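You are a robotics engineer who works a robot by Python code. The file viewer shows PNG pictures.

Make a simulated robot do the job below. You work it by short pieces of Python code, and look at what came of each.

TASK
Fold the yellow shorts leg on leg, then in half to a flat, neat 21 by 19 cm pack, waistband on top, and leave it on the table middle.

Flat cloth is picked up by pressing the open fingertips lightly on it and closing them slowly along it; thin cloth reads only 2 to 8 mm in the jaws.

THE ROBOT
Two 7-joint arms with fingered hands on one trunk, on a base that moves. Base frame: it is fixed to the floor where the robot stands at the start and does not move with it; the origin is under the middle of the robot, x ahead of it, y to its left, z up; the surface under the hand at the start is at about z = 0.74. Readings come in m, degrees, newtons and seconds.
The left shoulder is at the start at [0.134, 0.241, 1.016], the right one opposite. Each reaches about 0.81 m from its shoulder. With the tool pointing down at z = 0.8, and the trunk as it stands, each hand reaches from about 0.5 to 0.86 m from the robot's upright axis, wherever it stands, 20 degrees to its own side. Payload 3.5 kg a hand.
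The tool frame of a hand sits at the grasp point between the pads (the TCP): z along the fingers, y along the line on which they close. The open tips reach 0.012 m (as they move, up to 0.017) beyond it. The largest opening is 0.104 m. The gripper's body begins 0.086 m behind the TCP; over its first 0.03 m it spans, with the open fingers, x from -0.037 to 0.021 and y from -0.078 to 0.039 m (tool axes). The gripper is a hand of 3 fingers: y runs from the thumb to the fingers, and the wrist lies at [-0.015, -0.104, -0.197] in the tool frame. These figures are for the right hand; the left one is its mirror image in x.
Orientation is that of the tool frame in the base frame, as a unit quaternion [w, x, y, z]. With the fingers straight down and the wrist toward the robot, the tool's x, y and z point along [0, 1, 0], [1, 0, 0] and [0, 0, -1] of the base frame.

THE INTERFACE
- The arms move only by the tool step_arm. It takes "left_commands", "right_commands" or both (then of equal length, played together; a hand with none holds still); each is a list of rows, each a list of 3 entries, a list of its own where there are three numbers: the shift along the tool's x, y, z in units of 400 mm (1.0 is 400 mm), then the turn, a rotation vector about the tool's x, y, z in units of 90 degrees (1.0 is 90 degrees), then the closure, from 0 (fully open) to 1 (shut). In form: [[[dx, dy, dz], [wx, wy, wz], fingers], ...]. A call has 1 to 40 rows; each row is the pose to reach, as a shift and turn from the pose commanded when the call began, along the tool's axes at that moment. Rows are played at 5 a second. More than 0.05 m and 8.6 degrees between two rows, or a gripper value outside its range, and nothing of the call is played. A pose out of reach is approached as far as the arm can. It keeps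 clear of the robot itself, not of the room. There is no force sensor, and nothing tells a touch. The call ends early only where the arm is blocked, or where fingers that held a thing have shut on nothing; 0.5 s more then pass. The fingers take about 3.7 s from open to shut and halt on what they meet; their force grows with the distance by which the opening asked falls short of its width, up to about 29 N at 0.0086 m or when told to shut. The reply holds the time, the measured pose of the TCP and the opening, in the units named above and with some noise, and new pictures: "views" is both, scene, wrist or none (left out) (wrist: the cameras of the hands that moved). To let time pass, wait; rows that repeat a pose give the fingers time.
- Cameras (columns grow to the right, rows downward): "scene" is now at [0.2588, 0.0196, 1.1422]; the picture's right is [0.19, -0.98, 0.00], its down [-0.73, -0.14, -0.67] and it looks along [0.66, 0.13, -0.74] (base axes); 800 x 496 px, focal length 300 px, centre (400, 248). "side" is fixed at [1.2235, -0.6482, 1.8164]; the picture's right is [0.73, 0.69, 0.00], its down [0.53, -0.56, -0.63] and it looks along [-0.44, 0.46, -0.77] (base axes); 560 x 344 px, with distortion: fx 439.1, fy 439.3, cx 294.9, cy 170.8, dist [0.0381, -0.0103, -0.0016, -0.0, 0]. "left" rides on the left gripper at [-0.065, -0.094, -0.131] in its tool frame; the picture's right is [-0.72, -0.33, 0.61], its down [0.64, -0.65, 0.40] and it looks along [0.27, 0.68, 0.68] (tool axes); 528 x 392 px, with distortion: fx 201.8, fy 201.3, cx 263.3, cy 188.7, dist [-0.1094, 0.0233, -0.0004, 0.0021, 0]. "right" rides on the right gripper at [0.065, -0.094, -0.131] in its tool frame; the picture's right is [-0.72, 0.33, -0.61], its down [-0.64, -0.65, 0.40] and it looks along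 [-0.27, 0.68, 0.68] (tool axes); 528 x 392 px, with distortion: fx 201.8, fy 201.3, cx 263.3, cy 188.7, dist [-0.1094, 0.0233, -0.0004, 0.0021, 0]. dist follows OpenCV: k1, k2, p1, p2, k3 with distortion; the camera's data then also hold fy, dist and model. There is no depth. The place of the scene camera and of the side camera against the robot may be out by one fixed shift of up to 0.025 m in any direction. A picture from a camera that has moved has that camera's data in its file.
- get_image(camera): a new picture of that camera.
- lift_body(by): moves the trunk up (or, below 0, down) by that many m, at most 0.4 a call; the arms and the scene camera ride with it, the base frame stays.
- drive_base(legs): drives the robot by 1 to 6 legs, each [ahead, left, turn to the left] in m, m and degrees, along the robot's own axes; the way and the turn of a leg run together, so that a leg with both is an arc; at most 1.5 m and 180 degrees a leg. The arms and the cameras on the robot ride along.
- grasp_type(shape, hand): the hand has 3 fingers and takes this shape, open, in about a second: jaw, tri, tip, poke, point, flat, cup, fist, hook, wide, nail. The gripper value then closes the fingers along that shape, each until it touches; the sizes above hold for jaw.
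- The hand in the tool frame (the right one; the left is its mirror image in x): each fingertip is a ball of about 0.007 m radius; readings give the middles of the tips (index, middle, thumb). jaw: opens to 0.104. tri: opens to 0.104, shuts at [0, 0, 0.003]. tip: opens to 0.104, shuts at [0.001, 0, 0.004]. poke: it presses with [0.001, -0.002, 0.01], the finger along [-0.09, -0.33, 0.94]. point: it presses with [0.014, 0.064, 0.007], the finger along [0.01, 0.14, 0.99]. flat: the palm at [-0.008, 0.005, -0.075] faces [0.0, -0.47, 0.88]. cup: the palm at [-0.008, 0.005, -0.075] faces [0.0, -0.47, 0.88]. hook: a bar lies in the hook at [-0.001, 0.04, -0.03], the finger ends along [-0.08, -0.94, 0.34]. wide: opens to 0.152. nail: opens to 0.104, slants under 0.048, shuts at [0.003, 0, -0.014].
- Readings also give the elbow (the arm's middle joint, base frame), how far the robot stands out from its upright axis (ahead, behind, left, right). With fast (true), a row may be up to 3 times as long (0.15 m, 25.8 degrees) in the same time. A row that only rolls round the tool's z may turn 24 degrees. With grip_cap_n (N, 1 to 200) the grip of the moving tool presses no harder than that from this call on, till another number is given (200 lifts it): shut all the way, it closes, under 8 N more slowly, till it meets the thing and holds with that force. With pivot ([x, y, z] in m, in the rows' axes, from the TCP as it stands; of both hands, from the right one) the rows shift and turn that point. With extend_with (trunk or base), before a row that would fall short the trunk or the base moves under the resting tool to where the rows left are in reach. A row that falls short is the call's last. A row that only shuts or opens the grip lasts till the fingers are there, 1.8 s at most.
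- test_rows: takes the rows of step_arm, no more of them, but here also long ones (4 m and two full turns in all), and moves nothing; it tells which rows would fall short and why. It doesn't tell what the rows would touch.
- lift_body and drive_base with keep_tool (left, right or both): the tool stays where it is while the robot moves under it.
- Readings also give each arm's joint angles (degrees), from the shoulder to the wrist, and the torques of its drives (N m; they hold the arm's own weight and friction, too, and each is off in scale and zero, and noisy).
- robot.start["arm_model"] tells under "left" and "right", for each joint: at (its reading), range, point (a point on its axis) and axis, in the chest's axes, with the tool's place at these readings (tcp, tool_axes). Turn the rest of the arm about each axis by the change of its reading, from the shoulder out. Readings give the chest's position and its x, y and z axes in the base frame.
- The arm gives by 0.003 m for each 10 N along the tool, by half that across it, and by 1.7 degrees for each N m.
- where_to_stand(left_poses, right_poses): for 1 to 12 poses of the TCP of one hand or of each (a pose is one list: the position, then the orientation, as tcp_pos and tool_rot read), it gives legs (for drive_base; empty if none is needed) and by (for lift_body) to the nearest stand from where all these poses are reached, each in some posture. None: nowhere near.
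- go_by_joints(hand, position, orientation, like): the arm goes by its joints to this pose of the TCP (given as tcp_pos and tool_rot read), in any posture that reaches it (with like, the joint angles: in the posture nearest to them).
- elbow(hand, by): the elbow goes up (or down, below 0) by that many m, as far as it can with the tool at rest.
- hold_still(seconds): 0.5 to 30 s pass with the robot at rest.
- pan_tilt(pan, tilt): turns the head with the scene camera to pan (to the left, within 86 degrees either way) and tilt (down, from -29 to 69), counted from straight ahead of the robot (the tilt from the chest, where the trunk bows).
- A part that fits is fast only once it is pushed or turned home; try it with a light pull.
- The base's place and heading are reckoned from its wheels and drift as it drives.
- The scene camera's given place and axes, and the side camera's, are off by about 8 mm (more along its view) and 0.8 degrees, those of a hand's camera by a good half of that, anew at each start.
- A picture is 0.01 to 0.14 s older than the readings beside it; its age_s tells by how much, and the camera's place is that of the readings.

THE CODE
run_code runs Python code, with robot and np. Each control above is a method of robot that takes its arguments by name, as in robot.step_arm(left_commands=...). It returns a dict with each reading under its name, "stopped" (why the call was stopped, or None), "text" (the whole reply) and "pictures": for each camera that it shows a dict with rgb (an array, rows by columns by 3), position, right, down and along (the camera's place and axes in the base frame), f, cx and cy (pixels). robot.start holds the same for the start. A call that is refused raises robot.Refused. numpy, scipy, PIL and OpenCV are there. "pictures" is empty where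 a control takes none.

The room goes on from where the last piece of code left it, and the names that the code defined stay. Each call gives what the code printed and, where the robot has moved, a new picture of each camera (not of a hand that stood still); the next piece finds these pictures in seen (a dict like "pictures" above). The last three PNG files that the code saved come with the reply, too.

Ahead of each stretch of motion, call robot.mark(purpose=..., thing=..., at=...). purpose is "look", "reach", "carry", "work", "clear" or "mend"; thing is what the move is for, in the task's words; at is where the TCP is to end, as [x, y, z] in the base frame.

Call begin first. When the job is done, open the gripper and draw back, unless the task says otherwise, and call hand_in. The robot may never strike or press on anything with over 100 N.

Request:
begin()

```text
The code runs in /workdir/runs/start0.
clock: 0.0
left_tcp_pos: [0.4189, 0.2437, 1.0222]
left_tool_rot: [0.0, 0.707, 0.707, 0.0]
left_opening: 0.1036
left_shape: jaw
left_fingertips: [[-0.0064, 0.0578, 0.003], [0.0105, 0.0595, 0.0039], [-0.0002, -0.0593, 0.001]]
left_joint angles: [137.6, 65.7, -68.2, 135.7, 98.2, -102.5, 70.3]
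left_joint torques: [6.96, -2.51, 3.01, -2.8, -0.44, 0.2, 0.08]
left_elbow: [0.259, 0.504, 1.097]
right_tcp_pos: [0.511, -0.1873, 1.0608]
right_tool_rot: [0.0, 0.707, 0.707, 0.0]
right_opening: 0.1036
right_shape: jaw
right_fingertips: [[0.006, 0.0582, 0.0025], [-0.0108, 0.0589, 0.0034], [0.0004, -0.0586, 0.0024]]
right_joint angles: [142.9, 47.3, -80.9, 113.4, -88.9, 97.2, -114.0]
right_joint torques: [11.58, -2.75, 7.0, -1.34, -0.48, -0.42, 0.1]
right_elbow: [0.318, -0.443, 1.146]
trunk travel left (down, up): [-0.116, 0.638]
robot x, y, heading: [-0.0029, 0.0021, 0.2]
stands out: [0.59, 0.24, 0.57, 0.51]
chest position: [0.1149, 0.0, 1.0221]
chest axes: [[0.9477, 0.0, -0.3192], [0.0, 1.0, 0.0], [0.3192, 0.0, 0.9477]]
head pan, tilt: [11.0, 47.9]
at 0 s; pictures: scene, right, left, side
```

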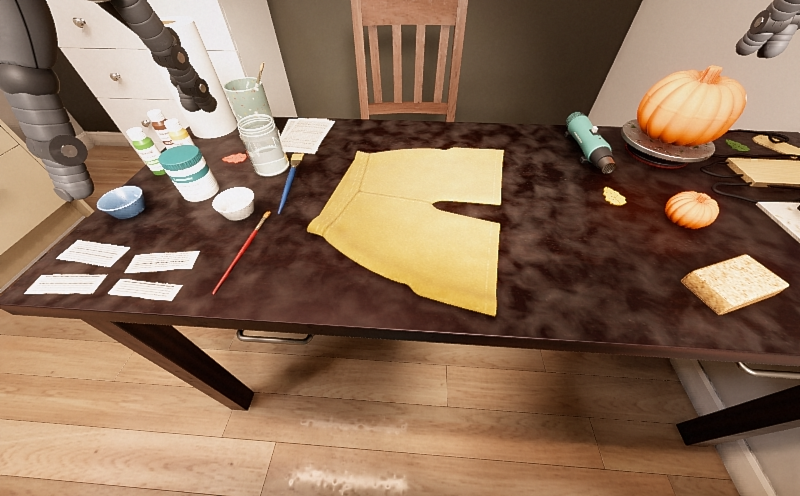

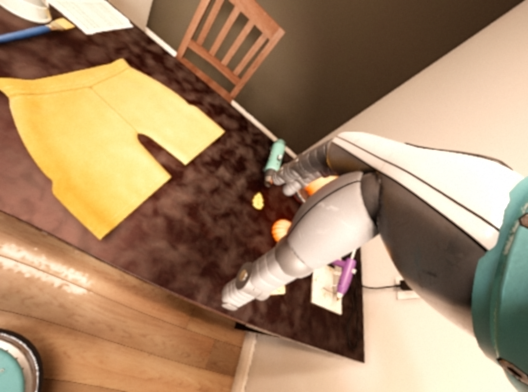

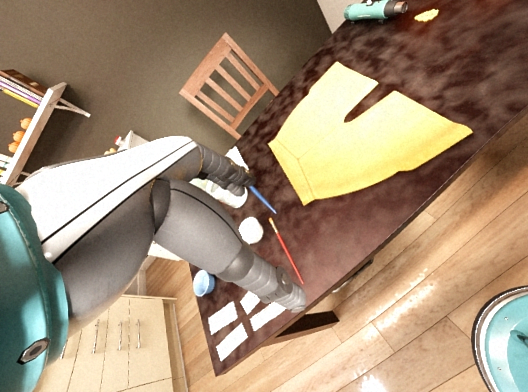

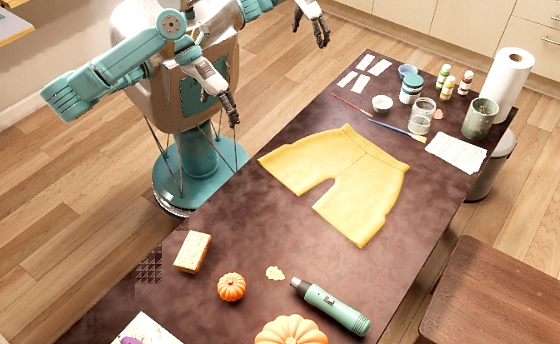

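```python
import numpy as np, cv2
from PIL import Image
S=robot.start
print(S.keys())
for k,v in S['pictures'].items():
    print(k,{a:(b if a!='rgb' else b.shape) for a,b in v.items()})
print(S['arm_model'])
im=S['pictures']['scene']['rgb']
Image.fromarray(im[110:350,270:560]).resize((1160,960),Image.BICUBIC).save('a.png')
im=S['pictures']['side']['rgb']
Image.fromarray(im[100:270,240:430]).resize((1140,1020),Image.BICUBIC).save('b.png')
```

```text
dict_keys(['stopped', 'text', 'clock', 'left_tcp_pos', 'left_tool_rot', 'left_opening', 'left_shape', 'left_fingertips', 'left_joint angles', 'left_joint torques', 'left_elbow', 'right_tcp_pos', 'right_tool_rot', 'right_opening', 'right_shape', 'right_fingertips', 'right_joint angles', 'right_joint torques', 'right_elbow', 'trunk travel left (down, up)', 'robot x, y, heading', 'stands out', 'chest position', 'chest axes', 'head pan, tilt', 'pictures', 'arm_model'])
scene {'position': array([0.2588, 0.0196, 1.1422]), 'right': array([ 0.1906, -0.9817,  0.    ]), 'down': array([-0.7279, -0.1413, -0.671 ]), 'along': array([ 0.6587,  0.1279, -0.7415]), 'f': 300.1, 'cx': 400.0, 'cy': 248.0, 'age_s': 0.041, 'rgb': (496, 800, 3)}
right {'position': array([ 0.4168, -0.1225,  1.1917]), 'right': array([ 0.328 , -0.7198,  0.6119]), 'down': array([-0.6542, -0.6404, -0.4026]), 'along': array([ 0.6815, -0.2681, -0.6808]), 'f': 201.8, 'cx': 263.3, 'cy': 188.7, 'fy': 201.3, 'dist': array([-0.1094,  0.0233, -0.0004,  0.0021,  0.    ]), 'model': 'radial', 'age_s': 0.021, 'rgb': (392, 528, 3)}
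left {'position': array([0.3258, 0.1792, 1.1527]), 'right': array([-0.3274, -0.7184, -0.6137]), 'down': array([-0.6534,  0.6413, -0.4022]), 'along': array([ 0.6826,  0.2694, -0.6794]), 'f': 201.8, 'cx': 263.3, 'cy': 188.7, 'fy': 201.3, 'dist': array([-0.1094,  0.0233, -0.0004,  0.0021,  0.    ]), 'model': 'radial', 'age_s': 0.04, 'rgb': (392, 528, 3)}
side {'position': array([ 1.2235, -0.6482,  1.8164]), 'right': array([0.7263, 0.6874, 0.    ]), 'down': array([ 0.5319, -0.562 , -0.6335]), 'along': array([-0.4354,  0.4601, -0.7738]), 'f': 439.1, 'cx': 294.9, 'cy': 170.8, 'fy': 439.3, 'dist': array([ 0.0381, -0.0103, -0.0016, -0.    ,  0.    ]), 'model': 'radial', 'age_s': 0.069, 'rgb': (344, 560, 3)}
{'left': {'at': [137.63, 65.66, -68.18, 135.71, 98.16, -102.47, 70.32], 'range': [[-66.0, 170.0], [-23.0, 147.0], [-147.0, 147.0], [2.0, 144.0], [-164.0, 164.0], [-115.0, 115.0], [-172.0, 172.0]], 'point': [[0.02, 0.1735, 0.0], [0.02, 0.2405, 0.0], [0.0451, 0.323, 0.0276], [0.1123, 0.5043, 0.117], [0.1246, 0.4328, 0.1761], [0.126, 0.2588, 0.2506], [0.1714, 0.2588, 0.2196]], 'axis': [[0.0, -1.0, 0.0], [-0.7389, 0.0, 0.6739], [-0.2777, -0.9111, -0.3045], [0.9141, -0.1532, -0.3754], [-0.0075, 0.9194, -0.3933], [-0.531, -0.3369, -0.7775], [-0.8257, -0.0002, 0.5641]], 'slides': [False, False, False, False, False, False, False], 'tcp': [0.2881, 0.2437, 0.0972], 'tool_axes': [[-0.0003, 1.0, -0.0001], [0.9474, 0.0003, 0.32], [0.32, 0.0, -0.9474]]}, 'right': {'at': [142.88, 47.32, -80.9, 113.41, -88.86, 97.25, -114.0], 'range': [[-66.0, 170.0], [-23.0, 147.0], [-147.0, 147.0], [2.0, 144.0], [-164.0, 164.0], [-115.0, 115.0], [-172.0, 172.0]], 'point': [[0.02, -0.1735, 0.0], [0.02, -0.2405, 0.0], [0.057, -0.307, 0.0489], [0.1524, -0.443, 0.1824], [0.1777, -0.374, 0.2403], [0.2011, -0.2024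, 0.3168], [0.2465, -0.2024, 0.2857]], 'axis': [[0.0, -1.0, 0.0], [0.7974, 0.0, -0.6035], [0.4091, -0.7351, 0.5406], [-0.8575, -0.1072, 0.5032], [0.1237, 0.9064, 0.4039], [-0.5164, 0.4064, -0.7538], [0.825, 0.0, -0.5651]], 'slides': [False, False, False, False, False, False, False], 'tcp': [0.363, -0.1873, 0.1631], 'tool_axes': [[-0.0002, 1.0, -0.0002], [0.9478, 0.0003, 0.3188], [0.3188, -0.0002, -0.9478]]}}
at 0 s; pictures: a.png, b.png
```

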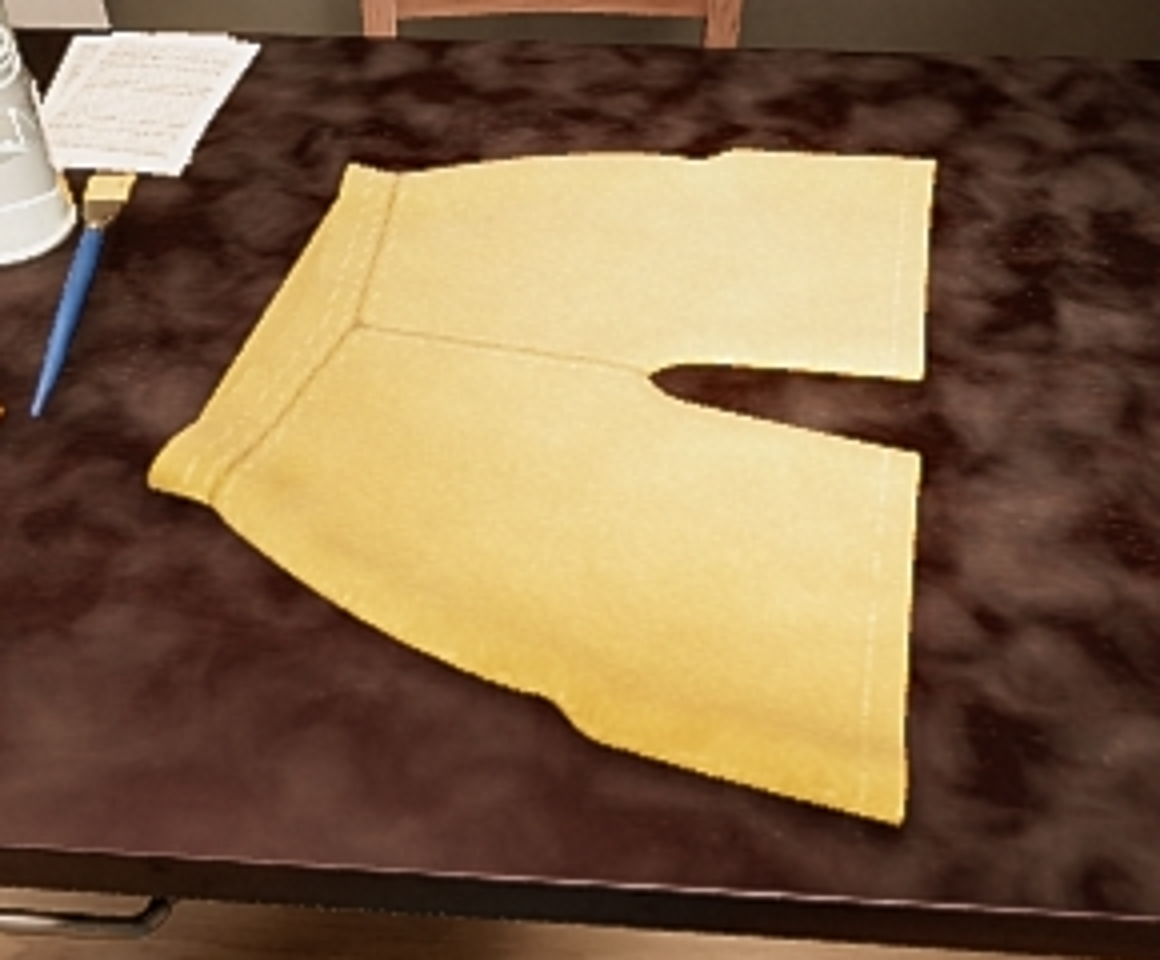

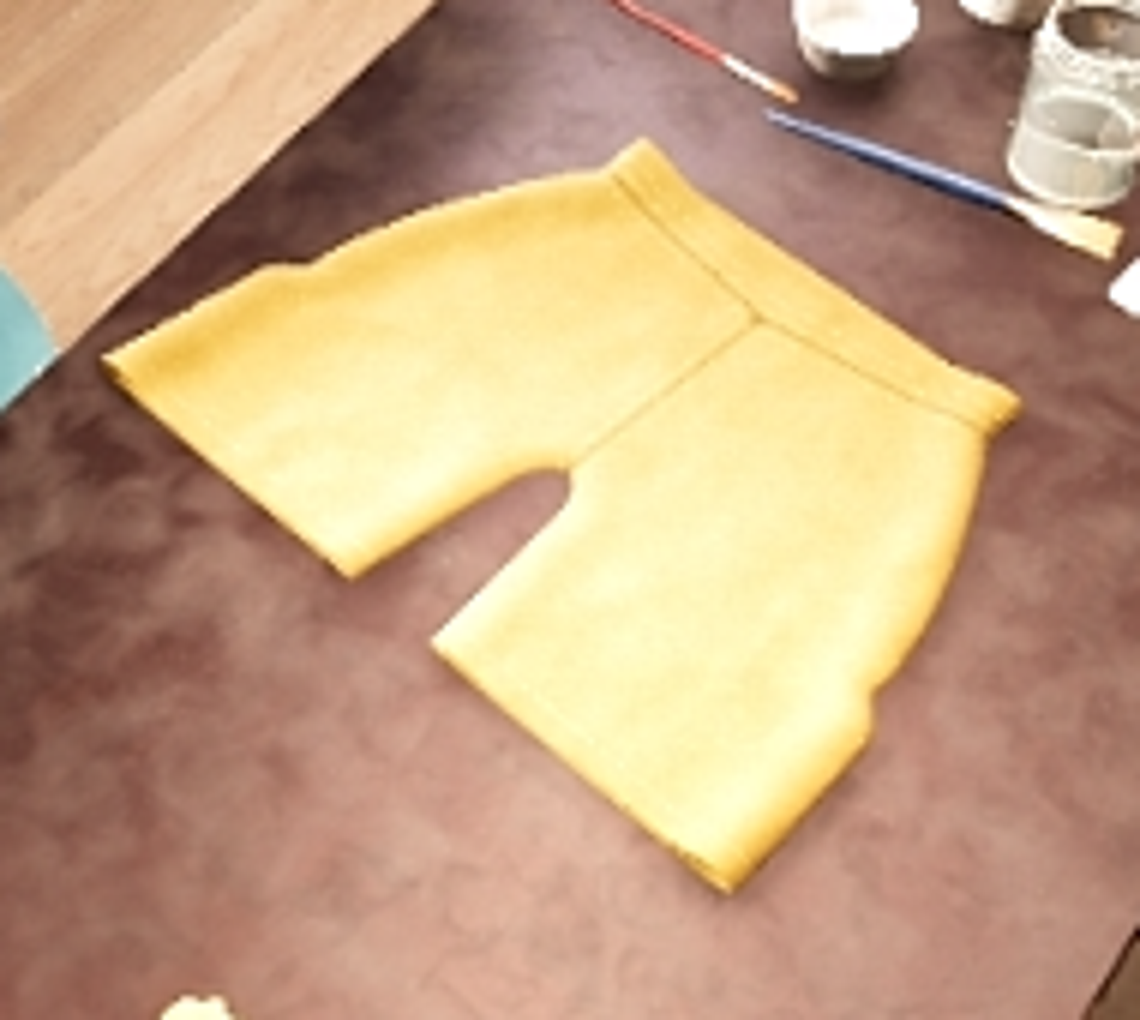

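```python
def K(c): return np.array([[c['f'],0,c['cx']],[0,c.get('fy',c['f']),c['cy']],[0,0,1.]])
def Rm(c): return np.array([c['right'],c['down'],c['along']],float)
def ray(c,uv):
    p=cv2.undistortPointsIter(np.array([[uv]],float),K(c),np.array(c.get('dist',np.zeros(5)),float),None,None,(3,100,1e-9))[0,0]
    d=Rm(c).T@np.array([p[0],p[1],1]); return np.array(c['position']),d/np.linalg.norm(d)
def onz(c,uv,z=0.74):
    o,d=ray(c,uv); return o+d*(z-o[2])/d[2]
def proj(c,P):
    P=np.atleast_2d(P); q=(P-np.array(c['position']))@Rm(c).T
    x=q[:,0]/q[:,2]; y=q[:,1]/q[:,2]
    k1,k2,p1,p2,k3=c.get('dist',np.zeros(5)); r2=x*x+y*y
    s=1+k1*r2+k2*r2*r2+k3*r2**3
    xd=x*s+2*p1*x*y+p2*(r2+2*x*x); yd=y*s+p1*(r2+2*y*y)+2*p2*x*y
    uv=np.c_[c['f']*xd+c['cx'],c.get('fy',c['f'])*yd+c['cy']]
    uv[q[:,2]<0.01]=-999
    return uv
def tri(obs):
    A=np.zeros((3,3));b=np.zeros(3)
    for c,uv in obs:
        o,d=ray(c,uv);M=np.eye(3)-np.outer(d,d);A+=M;b+=M@o
    P=np.linalg.solve(A,b)
    return P,[np.round(proj(c,P)[0]-uv,1) for c,uv in obs]
def top(c,z=0.742,x0=0.35,x1=1.05,y0=-0.35,y1=0.40,s=1200,grid=True):
    xs=x1-np.arange(int((x1-x0)*s))/s; ys=y1-np.arange(int((y1-y0)*s))/s
    X,Y=np.meshgrid(xs,ys,indexing='ij')
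    uv=proj(c,np.c_[X.ravel(),Y.ravel(),np.full(X.size,z)]).astype(np.float32)
    im=cv2.remap(np.ascontiguousarray(c['rgb']),uv[:,0].reshape(X.shape),uv[:,1].reshape(X.shape),cv2.INTER_CUBIC)
    if grid:
        ov=im.copy()
        for x in np.arange(np.ceil(x0*20)/20,x1,0.05):
            r=int(round((x1-x)*s)); cv2.line(ov,(0,r),(im.shape[1],r),(0,200,255),1); cv2.putText(im,'%.2f'%x,(2,r-2),0,0.45,(0,255,0),1);cv2.putText(ov,'%.2f'%x,(2,r-2),0,0.45,(0,255,0),1)
        for y in np.arange(np.ceil(y0*20)/20,y1,0.05):
            r=int(round((y1-y)*s)); cv2.line(ov,(r,0),(r,im.shape[0]),(0,200,255),1); cv2.putText(im,'%.2f'%y,(r+2,12),0,0.45,(0,255,0),1);cv2.putText(ov,'%.2f'%y,(r+2,12),0,0.45,(0,255,0),1)
        im=cv2.addWeighted(im,0.65,ov,0.35,0)
    return im
P0=S['pictures']
sc=lambda u,v:(270+(u+.5)/4-.5,110+(v+.5)/4-.5); sd=lambda u,v:(240+(u+.5)/6-.5,100+(v+.5)/6-.5)
pts={'wnear':(sc(148,483),sd(645,138),(0,80),(304,205)),
'wfar':(sc(348,164),sd(1020,403),(123,58),(268,144)),
'hnear_out':(sc(903,824),sd(102,358),(101,239),(473,131)),
'hnear_in':(sc(920,455),sd(352,577),(172,177),(399,90)),
'hfar_in':(sc(923,379),sd(432,643),(185,165),(378,82)),
'hfar_out':(sc(936,160),sd(729,893),(225,131),(337,61)),
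'crotch':(sc(649,377),sd(570,470),(138,134),(344,122))}
for k,v in pts.items():
    cs=[P0['scene'],P0['side'],P0['right'],P0['left']]
    print(k,[np.round(onz(c,u,0.742)[:2],3).tolist() for c,u in zip(cs,v)])
    P,e=tri([(c,u) for c,u in zip(cs,v)]); print('   ',P.round(3),e)
    P,e=tri([(c,u) for c,u in zip(cs[2:],v[2:])]); print('   ',P.round(3),e)
Image.fromarray(top(P0['scene'])).save('a.png')
Image.fromarray(top(P0['side'])).save('b.png')
Image.fromarray(np.hstack([top(P0['left'],s=800),top(P0['right'],s=800)])).save('c.png')
for n,uv in dict(nl=(0,305),fl=(100,200)).items(): print(n,onz(P0['scene'],uv))
for uv in [(368,49),(515,108),(330,80),(165,240),(400,313),(460,210)]: print(uv,onz(P0['side'],uv).round(3))
for uv in [(363,362),(362,260),(130,280)]: print(uv,onz(P0['right'],uv).round(3))
for uv in [(217,375),(400,222)]: print(uv,onz(P0['left'],uv).round(3))
```

```text
wnear [[0.625, 0.271], [0.602, 0.272], [0.614, 0.281], [0.602, 0.266]]
    [0.606 0.265 0.753] [array([-2. ,  3.2]), array([-0.1, -0.7]), array([2.3, 3.2]), array([-2.6, -3. ])]
    [0.602 0.266 0.754] [array([-1.9,  3. ]), array([-2.2, -1.5])]
wfar [[0.922, 0.261], [0.872, 0.253], [0.884, 0.266], [0.884, 0.254]]
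    [0.874 0.249 0.757] [array([-1.6,  5.1]), array([ 0.7, -1.9]), array([2.7, 0.6]), array([-0.6, -1.9])]
    [0.867 0.252 0.757] [array([-0.2,  0.5]), array([-0.4, -0.3])]
hnear_out [[0.508, -0.077], [0.496, -0.059], [0.49, -0.059], [0.493, -0.07]]
    [ 0.494 -0.066  0.751] [array([-6.4,  3.4]), array([-1.9, -1.1]), array([ 5.1, -0.7]), array([-2.6, -1.8])]
    [ 0.487 -0.061  0.757] [array([-0.2,  0.3]), array([-0.4, -0.1])]
hnear_in [[0.715, -0.089], [0.693, -0.073], [0.688, -0.073], [0.683, -0.085]]
    [ 0.689 -0.079  0.75 ] [array([-3.9,  5.4]), array([-2.3, -1. ]), array([3.4, 0.1]), array([-4.6, -1.6])]
    [ 0.675 -0.076  0.757] [array([-0.8,  1.6]), array([-1.7, -0.8])]
hfar_in [[0.774, -0.092], [0.749, -0.075], [0.741, -0.074], [0.752, -0.083]]
    [ 0.747 -0.08   0.75 ] [array([-4.9,  4.5]), array([-1.5, -0.9]), array([ 4.3, -1.4]), array([-0.5, -0.8])]
    [ 0.734 -0.075  0.755] [array([ 0.4, -1. ]), array([1. , 0.5])]
hfar_out [[0.998, -0.107], [0.942, -0.085], [0.95, -0.085], [0.958, -0.099]]
    [ 0.943 -0.092  0.758] [array([-3.8,  5. ]), array([-0.6, -0.9]), array([ 3. , -0.5]), array([-0.8, -1.4])]
    [ 0.929 -0.086  0.76 ] [array([ 0.1, -0.2]), array([0.1, 0.1])]
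crotch [[0.748, 0.047], [0.729, 0.055], [0.721, 0.058], [0.724, 0.053]]
    [0.726 0.052 0.747] [array([-3.7,  4.7]), array([-0.9, -0.8]), array([ 3.8, -0.8]), array([-0.9, -1.6])]
    [0.716 0.055 0.749] [array([ 0.1, -0.2]), array([0.2, 0.1])]
nl [0.38210393 0.67202683 0.74      ]
fl [0.62955143 0.73744429 0.74      ]
(368, 49) [0.394 0.662 0.74 ]
(515, 108) [0.988 0.737 0.74 ]
(330, 80) [0.408 0.407 0.74 ]
(165, 240) [ 0.526 -0.44   0.74 ]
(400, 313) [ 1.123 -0.161  0.74 ]
(460, 210) [1.073 0.217 0.74 ]
(363, 362) [ 0.563 -0.907  0.74 ]
(362, 260) [ 0.946 -0.879  0.74 ]
(130, 280) [ 0.461 -0.146  0.74 ]
(217, 375) [0.369 0.67  0.74 ]
(400, 222) [0.443 0.134 0.74 ]
at 0 s; pictures: a.png, b.png, c.png
```

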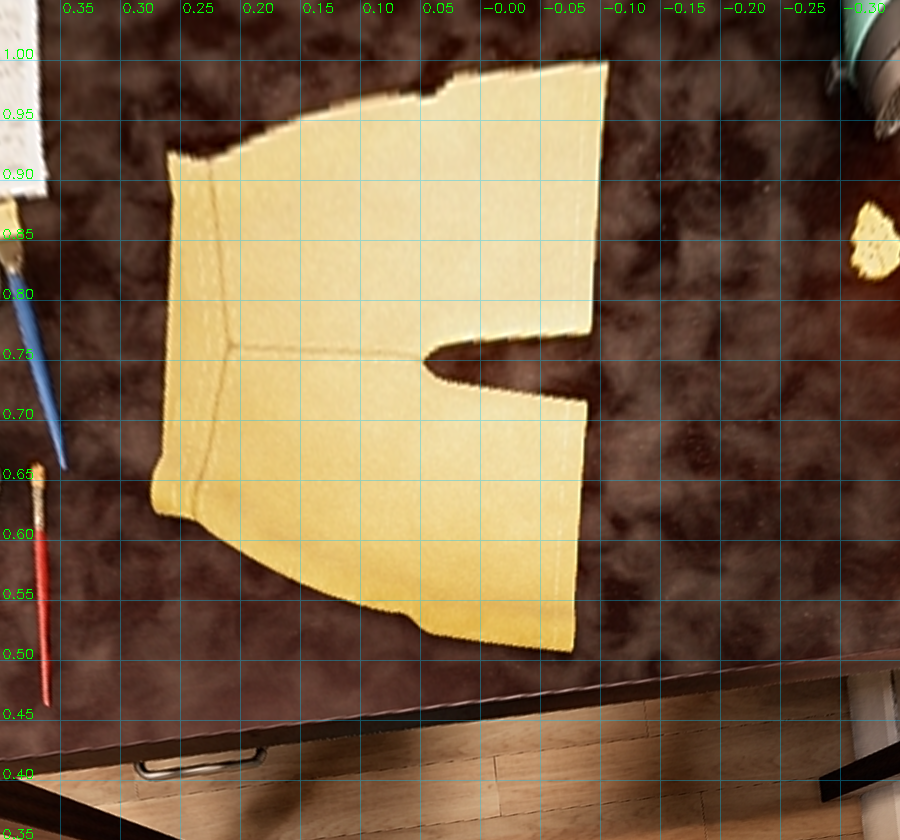

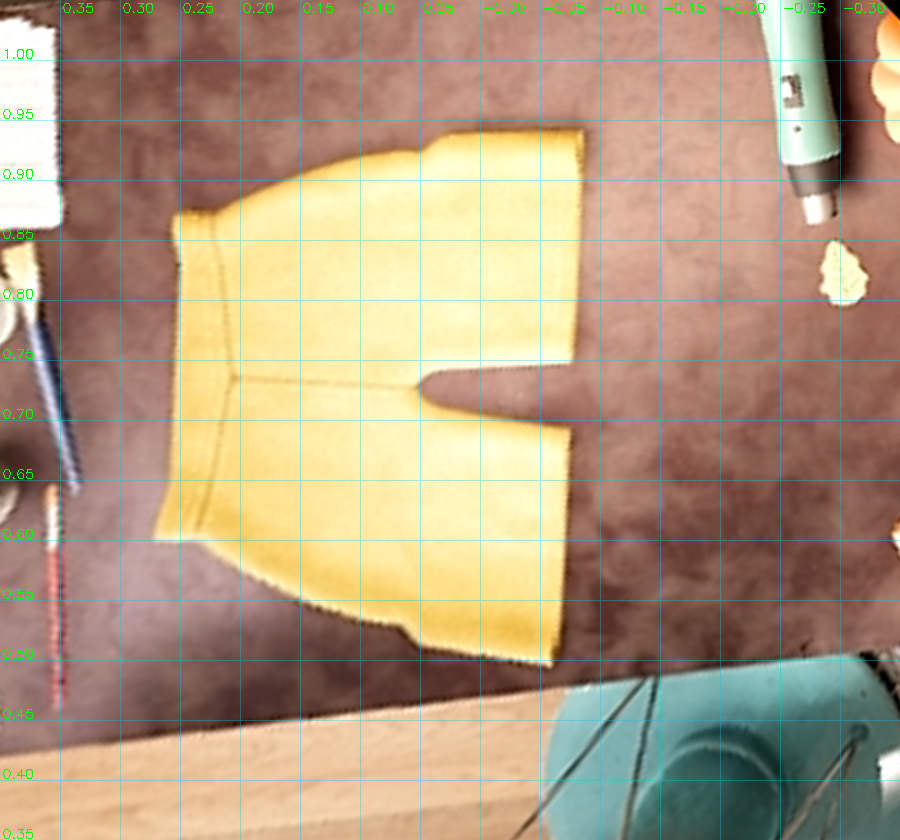

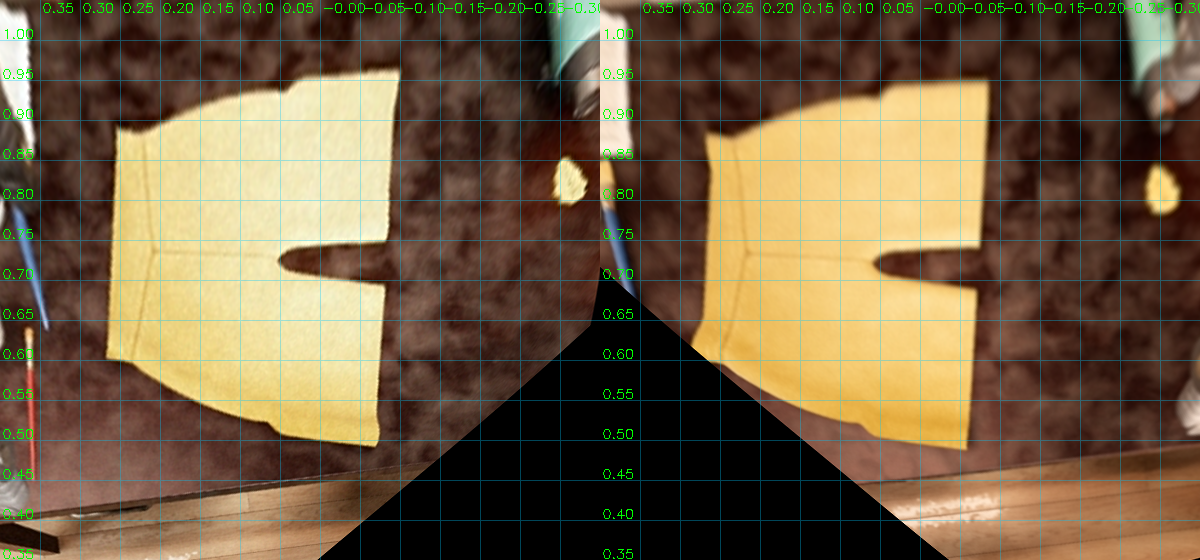

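```python
def wide(c): 
    im=top(c,z=0.74,x0=0.25,x1=1.3,y0=-1.05,y1=0.85,s=500,grid=False)
    for x in np.arange(0.3,1.3,0.1):
        r=int(round((1.3-x)*500)); cv2.line(im,(0,r),(12,r),(0,255,0),1); cv2.putText(im,'%.1f'%x,(14,r+4),0,0.4,(0,255,0),1)
    for y in np.arange(-1.0,0.85,0.1):
        r=int(round((0.85-y)*500)); cv2.line(im,(r,0),(r,12),(0,255,0),1); cv2.putText(im,'%.1f'%y,(r-10,24),0,0.4,(0,255,0),1)
    return im
Image.fromarray(np.vstack([wide(P0['side']),wide(P0['right'])])).save('a.png')
Image.fromarray(np.vstack([wide(P0['scene']),wide(P0['left'])])).save('b.png')
from scipy.spatial.transform import Rotation as Rot, Slerp
def q2R(q): return Rot.from_quat([q[1],q[2],q[3],q[0]])
def R2q(R): q=R.as_quat(); return [q[3],q[0],q[1],q[2]]
R0=Rot.from_matrix(np.array([[0,1,0],[1,0,0],[0,0,-1.]]).T)
def ori(yaw=0,pitch=0,roll=0):
    # yaw about base z; pitch>0: fingers point toward the tool's +y (forward); roll about tool y
    return Rot.from_euler('z',yaw,degrees=True)*R0*Rot.from_euler('x',-pitch,degrees=True)*Rot.from_euler('y',roll,degrees=True)
print(ori(0,30).apply([0,0,1]))
cur={'left':(np.array(S['left_tcp_pos']),q2R(S['left_tool_rot'])),'right':(np.array(S['right_tcp_pos']),q2R(S['right_tool_rot']))}
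def row(h,p,R,g,base=None):
    p0,Rb=base or cur[h]
    return [(Rb.inv().apply(np.array(p)-p0)/0.4).tolist(),((Rb.inv()*R).as_rotvec()/(np.pi/2)).tolist(),float(g)]
def test(h,poses):
    r=robot.test_rows(**{h+'_commands':[row(h,p,R,0) for p,R in poses]}); return r['text']
print(test('right',[([0.51,-0.04,0.80],ori()),([0.51,-0.04,0.75],ori()),([0.57,-0.04,0.90],ori()),([0.72,-0.05,0.97],ori()),([0.87,-0.06,0.90],ori()),([0.93,-0.06,0.78],ori())]))
print(test('left',[([0.61,0.245,0.80],ori()),([0.61,0.245,0.75],ori()),([0.73,0.24,0.88],ori()),([0.87,0.235,0.78],ori())]))
```

```text
[ 0.5        0.        -0.8660254]
right hand would fall short: row 5, 6 (row 5: the arm is stretched; short by 0.097 m and 0.0 degrees; no clear posture reaches the last pose from here; it does with the base 0.2 m ahead and 0.0 to the left; with extend_with the robot looks for a place from which the rows are in reach)
right fingertips at the last pose, as now bent (base frame): [[0.988, -0.054, 0.777], [0.989, -0.071, 0.776], [0.871, -0.06, 0.778]]
left hand would fall short: row 4 (row 4: the arm is stretched; short by 0.06 m and 0.0 degrees; no clear posture reaches the last pose from here; it does with the base 0.1 m ahead and 0.0 to the left; with extend_with the robot looks for a place from which the rows are in reach)
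left fingertips at the last pose, as now bent (base frame): [[0.928, 0.229, 0.777], [0.929, 0.246, 0.776], [0.811, 0.235, 0.778]]
at 0 s; pictures: scene, side, a.png, b.png
```

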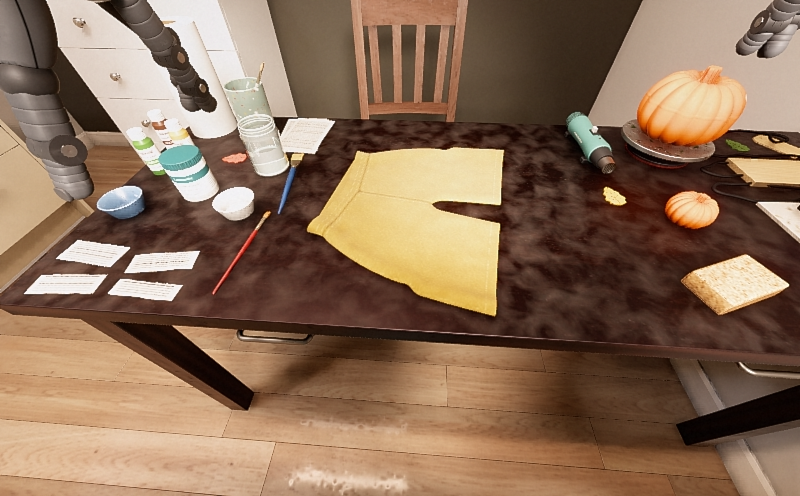

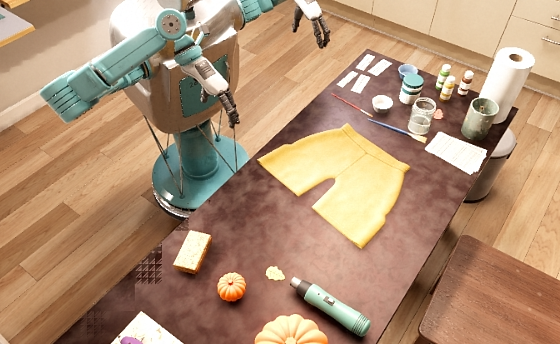

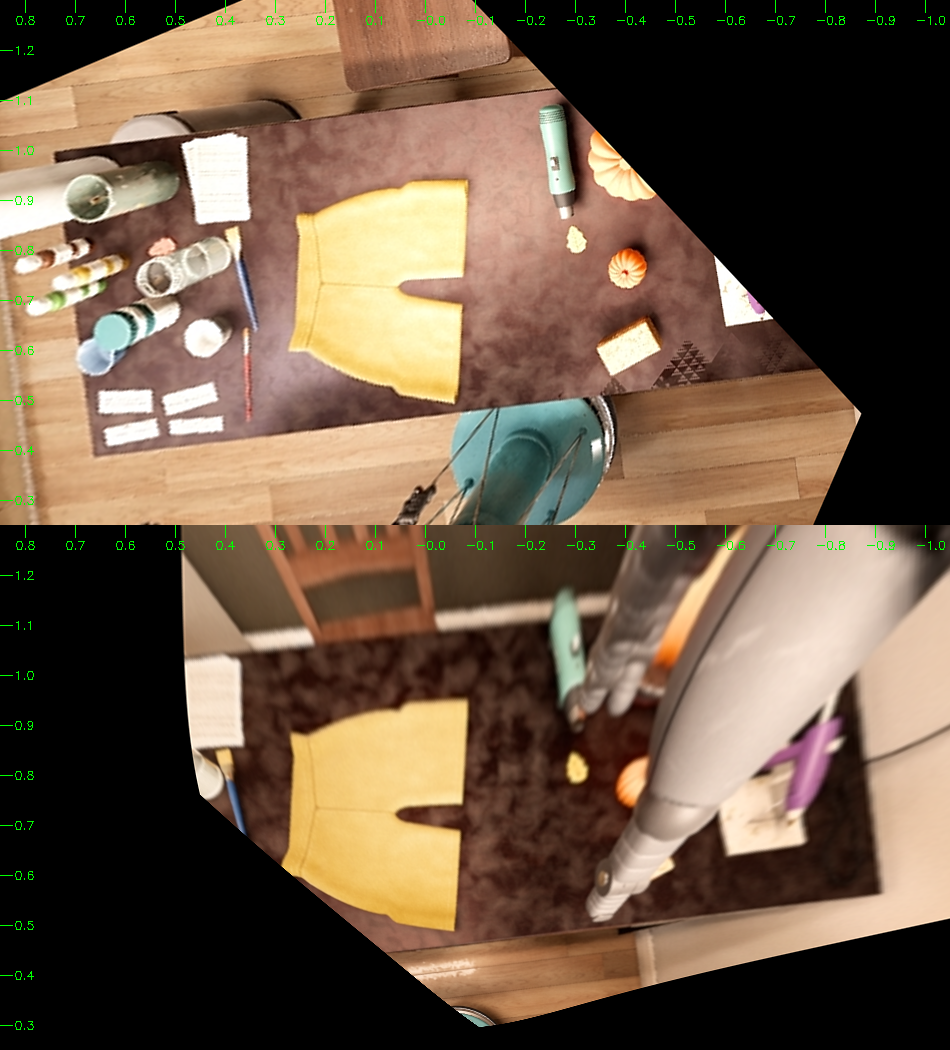

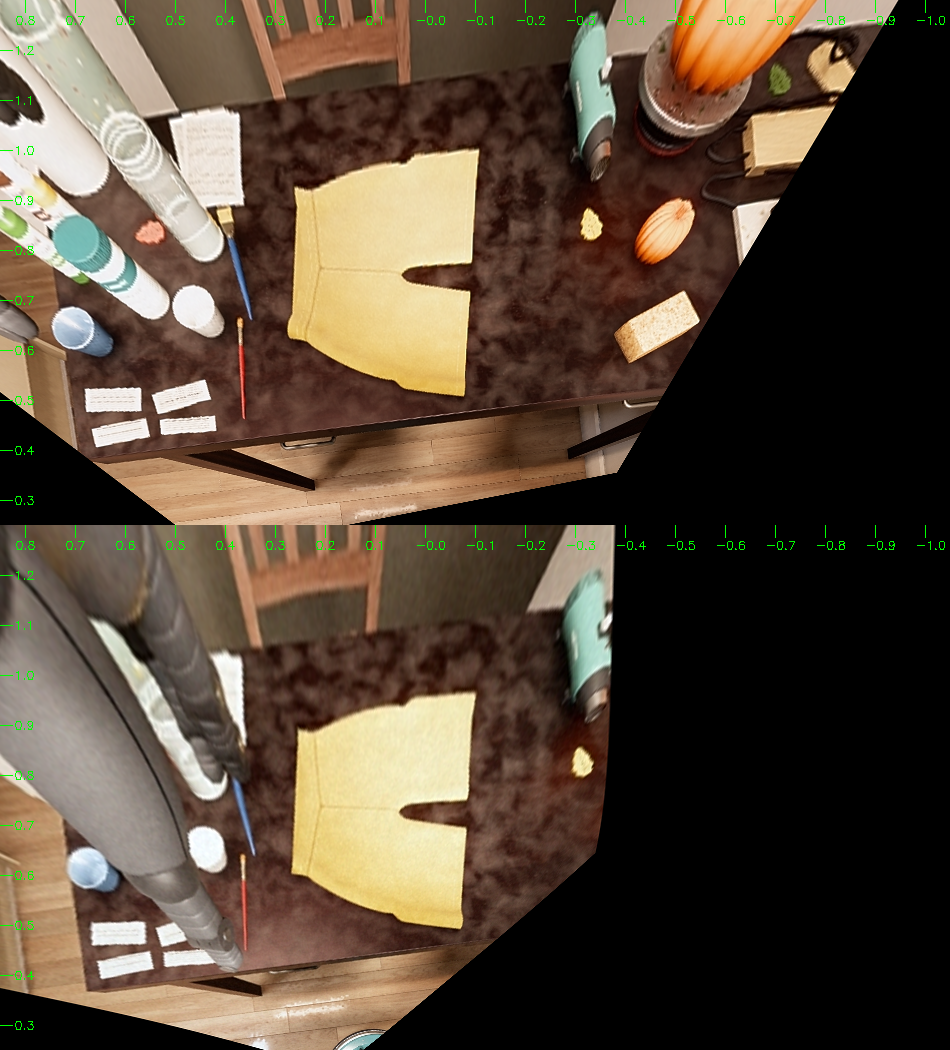

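```python
def pose(p,R): return list(map(float,p))+list(map(float,R2q(R)))
Lp=[pose([0.62,0.245,0.755],ori()),pose([0.59,0.235,0.82],ori()),pose([0.68,0.23,0.87],ori(0,-10)),pose([0.80,0.225,0.785],ori(0,-25))]
Rp=[pose([0.51,-0.035,0.755],ori()),pose([0.50,-0.045,0.85],ori()),pose([0.67,-0.05,0.94],ori(0,-10)),pose([0.87,-0.06,0.785],ori(0,-25))]
r=robot.where_to_stand(left_poses=Lp,right_poses=Rp); print(r['text'])
r=robot.where_to_stand(left_poses=Lp[2:],right_poses=Rp[2:]); print(r['text'])
for x in [0.48,0.44,0.40,0.36]:
    for y in [-0.04,-0.12]:
        print(x,y,test('right',[([0.5,y,0.85],ori()),([x,y,0.80],ori()),([x,y,0.755],ori()),([x,y,0.85],ori())]).split('\n')[0][:200])
for x in [0.55,0.5,0.45]:
    for y in [0.245,0.165]:
        print(x,y,test('left',[([0.5,y,0.85],ori()),([x,y,0.80],ori()),([x,y,0.755],ori()),([x,y,0.85],ori())]).split('\n')[0][:200])
for x in [0.66,0.69,0.72,0.75]:
    for y in [-0.06,-0.14]:
        print(x,y,test('right',[([0.6,y,0.92],ori(0,-10)),([x,y,0.785],ori(0,-25))]).split('\n')[0][:130])
```

```text
legs: None
by: None
legs: [[0.225, 0.15, 0.0]]
by: 0.0
0.48 -0.04 every row is in reach
0.48 -0.12 every row is in reach
0.44 -0.04 every row is in reach
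0.44 -0.12 right hand would fall short: row 2, 4 (row 2: joint 4 at its end (1 is at the shoulder); short by 0.01 m and 0.0 degrees; the last pose is in reach with the trunk moved by 0.05 m; with extend_with the
0.4 -0.04 every row is in reach
0.4 -0.12 right hand would fall short: row 2, 3, 4 (row 2: joint 4 at its end (1 is at the shoulder); short by 0.054 m and 0.0 degrees; the last pose is in reach with the trunk moved by 0.1 m; with extend_with 
0.36 -0.04 right hand would fall short: row 2, 3, 4 (row 2: joint 4 at its end (1 is at the shoulder); short by 0.022 m and 0.0 degrees; the last pose is in reach with the trunk moved by 0.05 m; with extend_with
0.36 -0.12 right hand would fall short: row 2, 3, 4 (row 2: joint 4 at its end (1 is at the shoulder); short by 0.094 m and 0.0 degrees; the last pose is in reach with the trunk moved by 0.15 m; with extend_with
0.55 0.245 every row is in reach
0.55 0.165 every row is in reach
0.5 0.245 every row is in reach
0.5 0.165 every row is in reach
0.45 0.245 left hand would fall short: row 2, 3, 4 (row 2: joint 4 at its end (1 is at the shoulder); short by 0.032 m and 0.0 degrees; the last pose is in reach with the trunk moved by 0.05 m; with extend_with 
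0.45 0.165 left hand would fall short: row 2, 3, 4 (row 2: joint 4 at its end (1 is at the shoulder); short by 0.021 m and 0.0 degrees; the last pose is in reach with the trunk moved by 0.05 m; with extend_with 
0.66 -0.06 every row is in reach
0.66 -0.14 every row is in reach
0.69 -0.06 every row is in reach
0.69 -0.14 every row is in reach
0.72 -0.06 right hand would fall short: row 2 (row 2: the arm is stretched; short by 0.015 m and 1.0 degrees; the last pose is in reach with 
0.72 -0.14 every row is in reach
0.75 -0.06 right hand would fall short: row 2 (row 2: the arm is stretched; short by 0.045 m and 3.0 degrees; no clear posture reaches the la
0.75 -0.14 right hand would fall short: row 2 (row 2: the arm is stretched; short by 0.027 m and 2.0 degrees; the last pose is in reach with
at 0 s; pictures: scene, side
```

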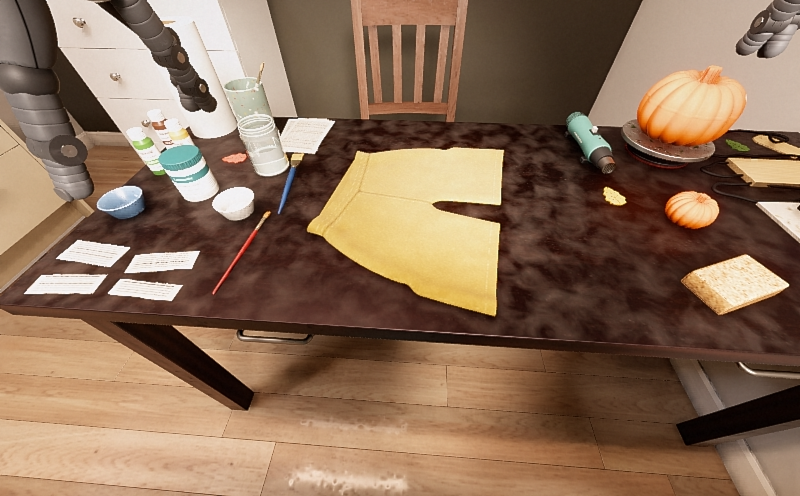

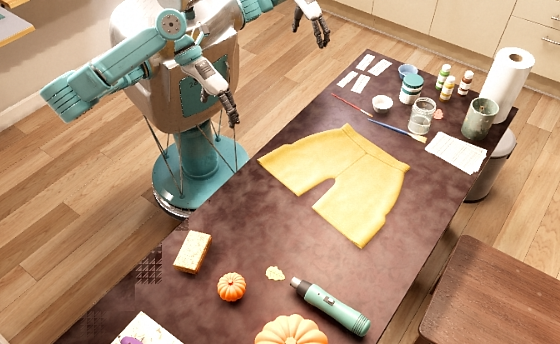

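```python
from scipy.interpolate import PchipInterpolator, CubicSpline
grip={'left':0.,'right':0.}
def brief(r,hs=('left','right')):
    print('t',r['clock'],'stopped',r['stopped'])
    for h in hs:
        p=np.array(r[h+'_tcp_pos']); R=q2R(r[h+'_tool_rot'])
        print(h,p,'err mm',((p-cur[h][0])*1000).round(1),'rot err',np.degrees((R*cur[h][1].inv()).as_rotvec()).round(1),'open',r[h+'_opening'])
        print('   tips',r[h+'_fingertips'],'world',(p+R.apply(np.array(r[h+'_fingertips']))).round(4).tolist())
        print('   tq',r[h+'_joint torques'],'q',r[h+'_joint angles'],'elbow',r[h+'_elbow'])
def path(h,wps,n,ease=True):
    # wps: [(p,R,g),...] after the present pose; returns n poses on a smooth curve
    W=[(cur[h][0],cur[h][1],grip[h])]+list(wps)
    Pp=np.array([w[0] for w in W],float)
    d=[max(1e-3,np.linalg.norm(Pp[i+1]-Pp[i]),0.25*(W[i][1].inv()*W[i+1][1]).magnitude()) for i in range(len(W)-1)]
    s=np.r_[0,np.cumsum(d)]; s/=s[-1]
    f=PchipInterpolator(s,Pp); sl=Slerp(s,Rot.concatenate([w[1] for w in W])); G=[w[2] for w in W]
    t=np.arange(1,n+1)/n
    if ease: t=0.4*t+0.6*(0.5-0.5*np.cos(np.pi*t))
    t=np.clip(t,0,1)
    return [(f(u),sl(u),float(np.interp(u,s,G))) for u in t]
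def play(views='none',test_only=False,**kw):
    extra={k:v for k,v in kw.items() if k not in('left','right')}
    cmd={h+'_commands':[row(h,*q) for q in kw[h]] for h in ('left','right') if h in kw}
    if test_only:
        t=robot.test_rows(**cmd)['text']; print(t); return t
    if views!='none': extra['views']=views
    r=robot.step_arm(**cmd,**extra)
    for h in ('left','right'):
        if h in kw:
            cur[h]=(np.array(kw[h][-1][0],float),kw[h][-1][1]); grip[h]=kw[h][-1][2]
    if r['stopped']: print('STOPPED',r['text'])
    return r
yawL,yawR=-2,2
L=path('left',[([0.585,0.244,0.88],ori(yawL),0.5),([0.614,0.243,0.787],ori(yawL),0.6)],14)
R_=path('right',[([0.511,-0.06,0.88],ori(yawR),0.5),([0.509,-0.037,0.787],ori(yawR),0.6)],14)
t=play(left=L,right=R_,test_only=True)
if 'every row is in reach' in t:
    robot.mark(purpose='reach',thing='near side of the yellow shorts (waist corner and hem corner)',at=[0.509,-0.037,0.755])
    r=play(left=L,right=R_); brief(r); print(r['text'])
```

```text
every row is in reach
left fingertips at the last pose, as now bent (base frame): [[0.672, 0.235, 0.784], [0.674, 0.252, 0.783], [0.555, 0.245, 0.785]]
right fingertips at the last pose, as now bent (base frame): [[0.567, -0.029, 0.784], [0.568, -0.046, 0.783], [0.45, -0.039, 0.785]]
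t 3.3 stopped None
left [0.614  0.2426 0.7871] err mm [ 0.  -0.4  0.1] rot err [-0.1 -0.2 -0.1] open 0.0592
   tips [[-0.0062, 0.0567, 0.0036], [0.0104, 0.0278, 0.0041], [-0.0001, -0.03, 0.0026]] world [[0.6704, 0.2343, 0.7838], [0.6422, 0.252, 0.7831], [0.584, 0.2436, 0.7844]]
   tq [11.51, 1.44, 5.38, 0.52, -0.42, 0.35, -0.02] q [103.0, 55.7, -89.1, 110.7, 54.1, -66.6, 60.4] elbow [0.327, 0.473, 0.997]
right [ 0.509  -0.0368  0.7872] err mm [0.  0.2 0.2] rot err [-0.2  0.1  0.3] open 0.0533
   tips [[0.0055, 0.0457, 0.006], [-0.011, 0.0247, 0.0031], [0.0011, -0.0231, 0.0022]] world [[0.5544, -0.0295, 0.7811], [0.5341, -0.0468, 0.7841], [0.4859, -0.0366, 0.785]]
   tq [13.95, 0.17, 8.08, 0.64, -0.51, -0.12, 0.11] q [115.7, 22.1, -103.3, 122.4, -126.9, 84.6, -76.7] elbow [0.423, -0.328, 1.045]
clock: 3.3
left_tcp_pos: [0.614, 0.2426, 0.7871]
left_tool_rot: [0.002, 0.72, 0.694, 0.001]
left_opening: 0.0592
left_shape: jaw
left_fingertips: [[-0.0062, 0.0567, 0.0036], [0.0104, 0.0278, 0.0041], [-0.0001, -0.03, 0.0026]]
left_joint angles: [103.0, 55.7, -89.1, 110.7, 54.1, -66.6, 60.4]
left_joint torques: [11.51, 1.44, 5.38, 0.52, -0.42, 0.35, -0.02]
left_elbow: [0.327, 0.473, 0.997]
right_tcp_pos: [0.509, -0.0368, 0.7872]
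right_tool_rot: [0.001, 0.693, 0.721, -0.002]
right_opening: 0.0533
right_shape: jaw
right_fingertips: [[0.0055, 0.0457, 0.006], [-0.011, 0.0247, 0.0031], [0.0011, -0.0231, 0.0022]]
right_joint angles: [115.7, 22.1, -103.3, 122.4, -126.9, 84.6, -76.7]
right_joint torques: [13.95, 0.17, 8.08, 0.64, -0.51, -0.12, 0.11]
right_elbow: [0.423, -0.328, 1.045]
left joints allow a turn about the tool's z of: [150.0, -150.0]
right joints allow a turn about the tool's z of: [290.0, -60.0]
trunk travel left (down, up): [-0.116, 0.638]
robot x, y, heading: [-0.0029, 0.0021, 0.2]
stands out: [0.68, 0.24, 0.54, 0.39]
chest position: [0.1149, 0.0, 1.022]
chest axes: [[0.9477, 0.0, -0.3193], [0.0, 1.0, 0.0001], [0.3193, 0.0, 0.9477]]
head pan, tilt: [11.0, 47.9]
at 4 s; pictures: scene, right, left, side
```

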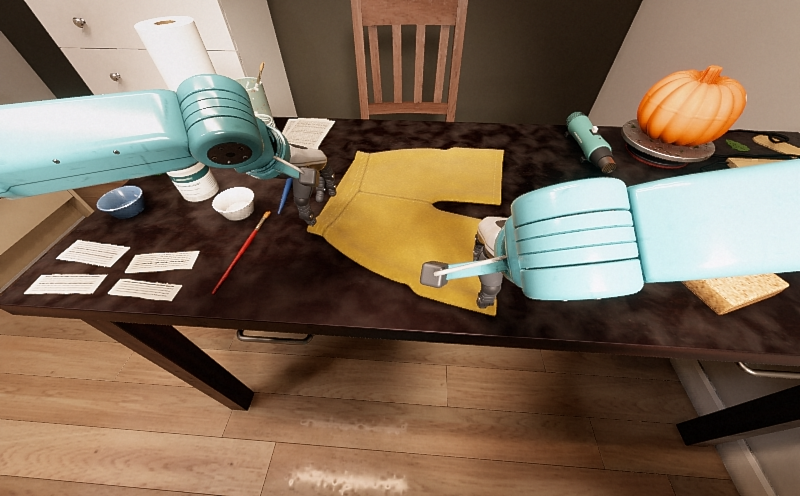

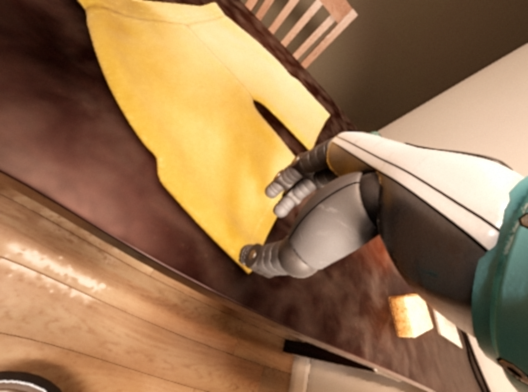

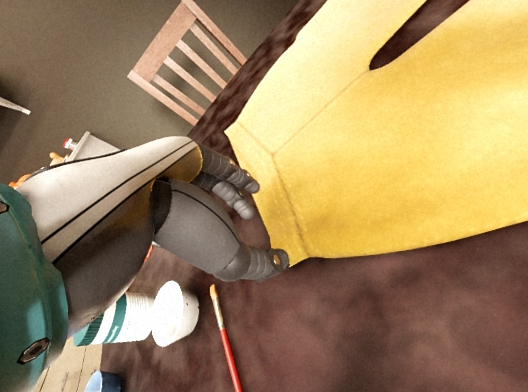

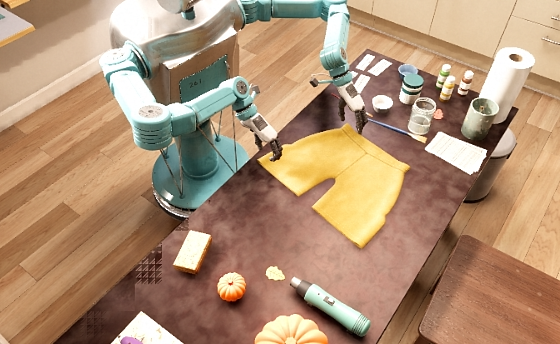

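```python
r=robot.get_image(camera='left'); print(r['text']); cl=r['pictures']['left']
r=robot.get_image(camera='right'); print(r['text']); cr=r['pictures']['right']
def crop(c,box,k,pts=()):
    x0,y0,x1,y1=box
    im=np.array(Image.fromarray(c['rgb'][y0:y1,x0:x1]).resize(((x1-x0)*k,(y1-y0)*k),Image.BICUBIC))
    for P in pts:
        u,v=proj(c,P)[0]; cv2.circle(im,(int((u-x0+.5)*k),int((v-y0+.5)*k)),4,(255,0,0),-1)
    return im
def tipsW(r,h): return np.array(r[h+'_tcp_pos'])+q2R(r[h+'_tool_rot']).apply(np.array(r[h+'_fingertips']))
tl=tipsW(r,'left') if 'left_tcp_pos' in r else []; tr=tipsW(r,'right') if 'left_tcp_pos' in r else []
Image.fromarray(crop(cl,(190,110,370,300),5,tl)).save('a.png')
Image.fromarray(crop(cr,(170,110,350,300),5,tr)).save('b.png')
Image.fromarray(np.hstack([top(cl,z=0.748,x0=0.45,x1=0.8,y0=0.05,y1=0.35,s=2000),top(cr,z=0.748,x0=0.42,x1=0.77,y0=-0.15,y1=0.15,s=2000)])).save('c.png')
```

```text
taken
taken
at 4 s; pictures: a.png, b.png, c.png
```

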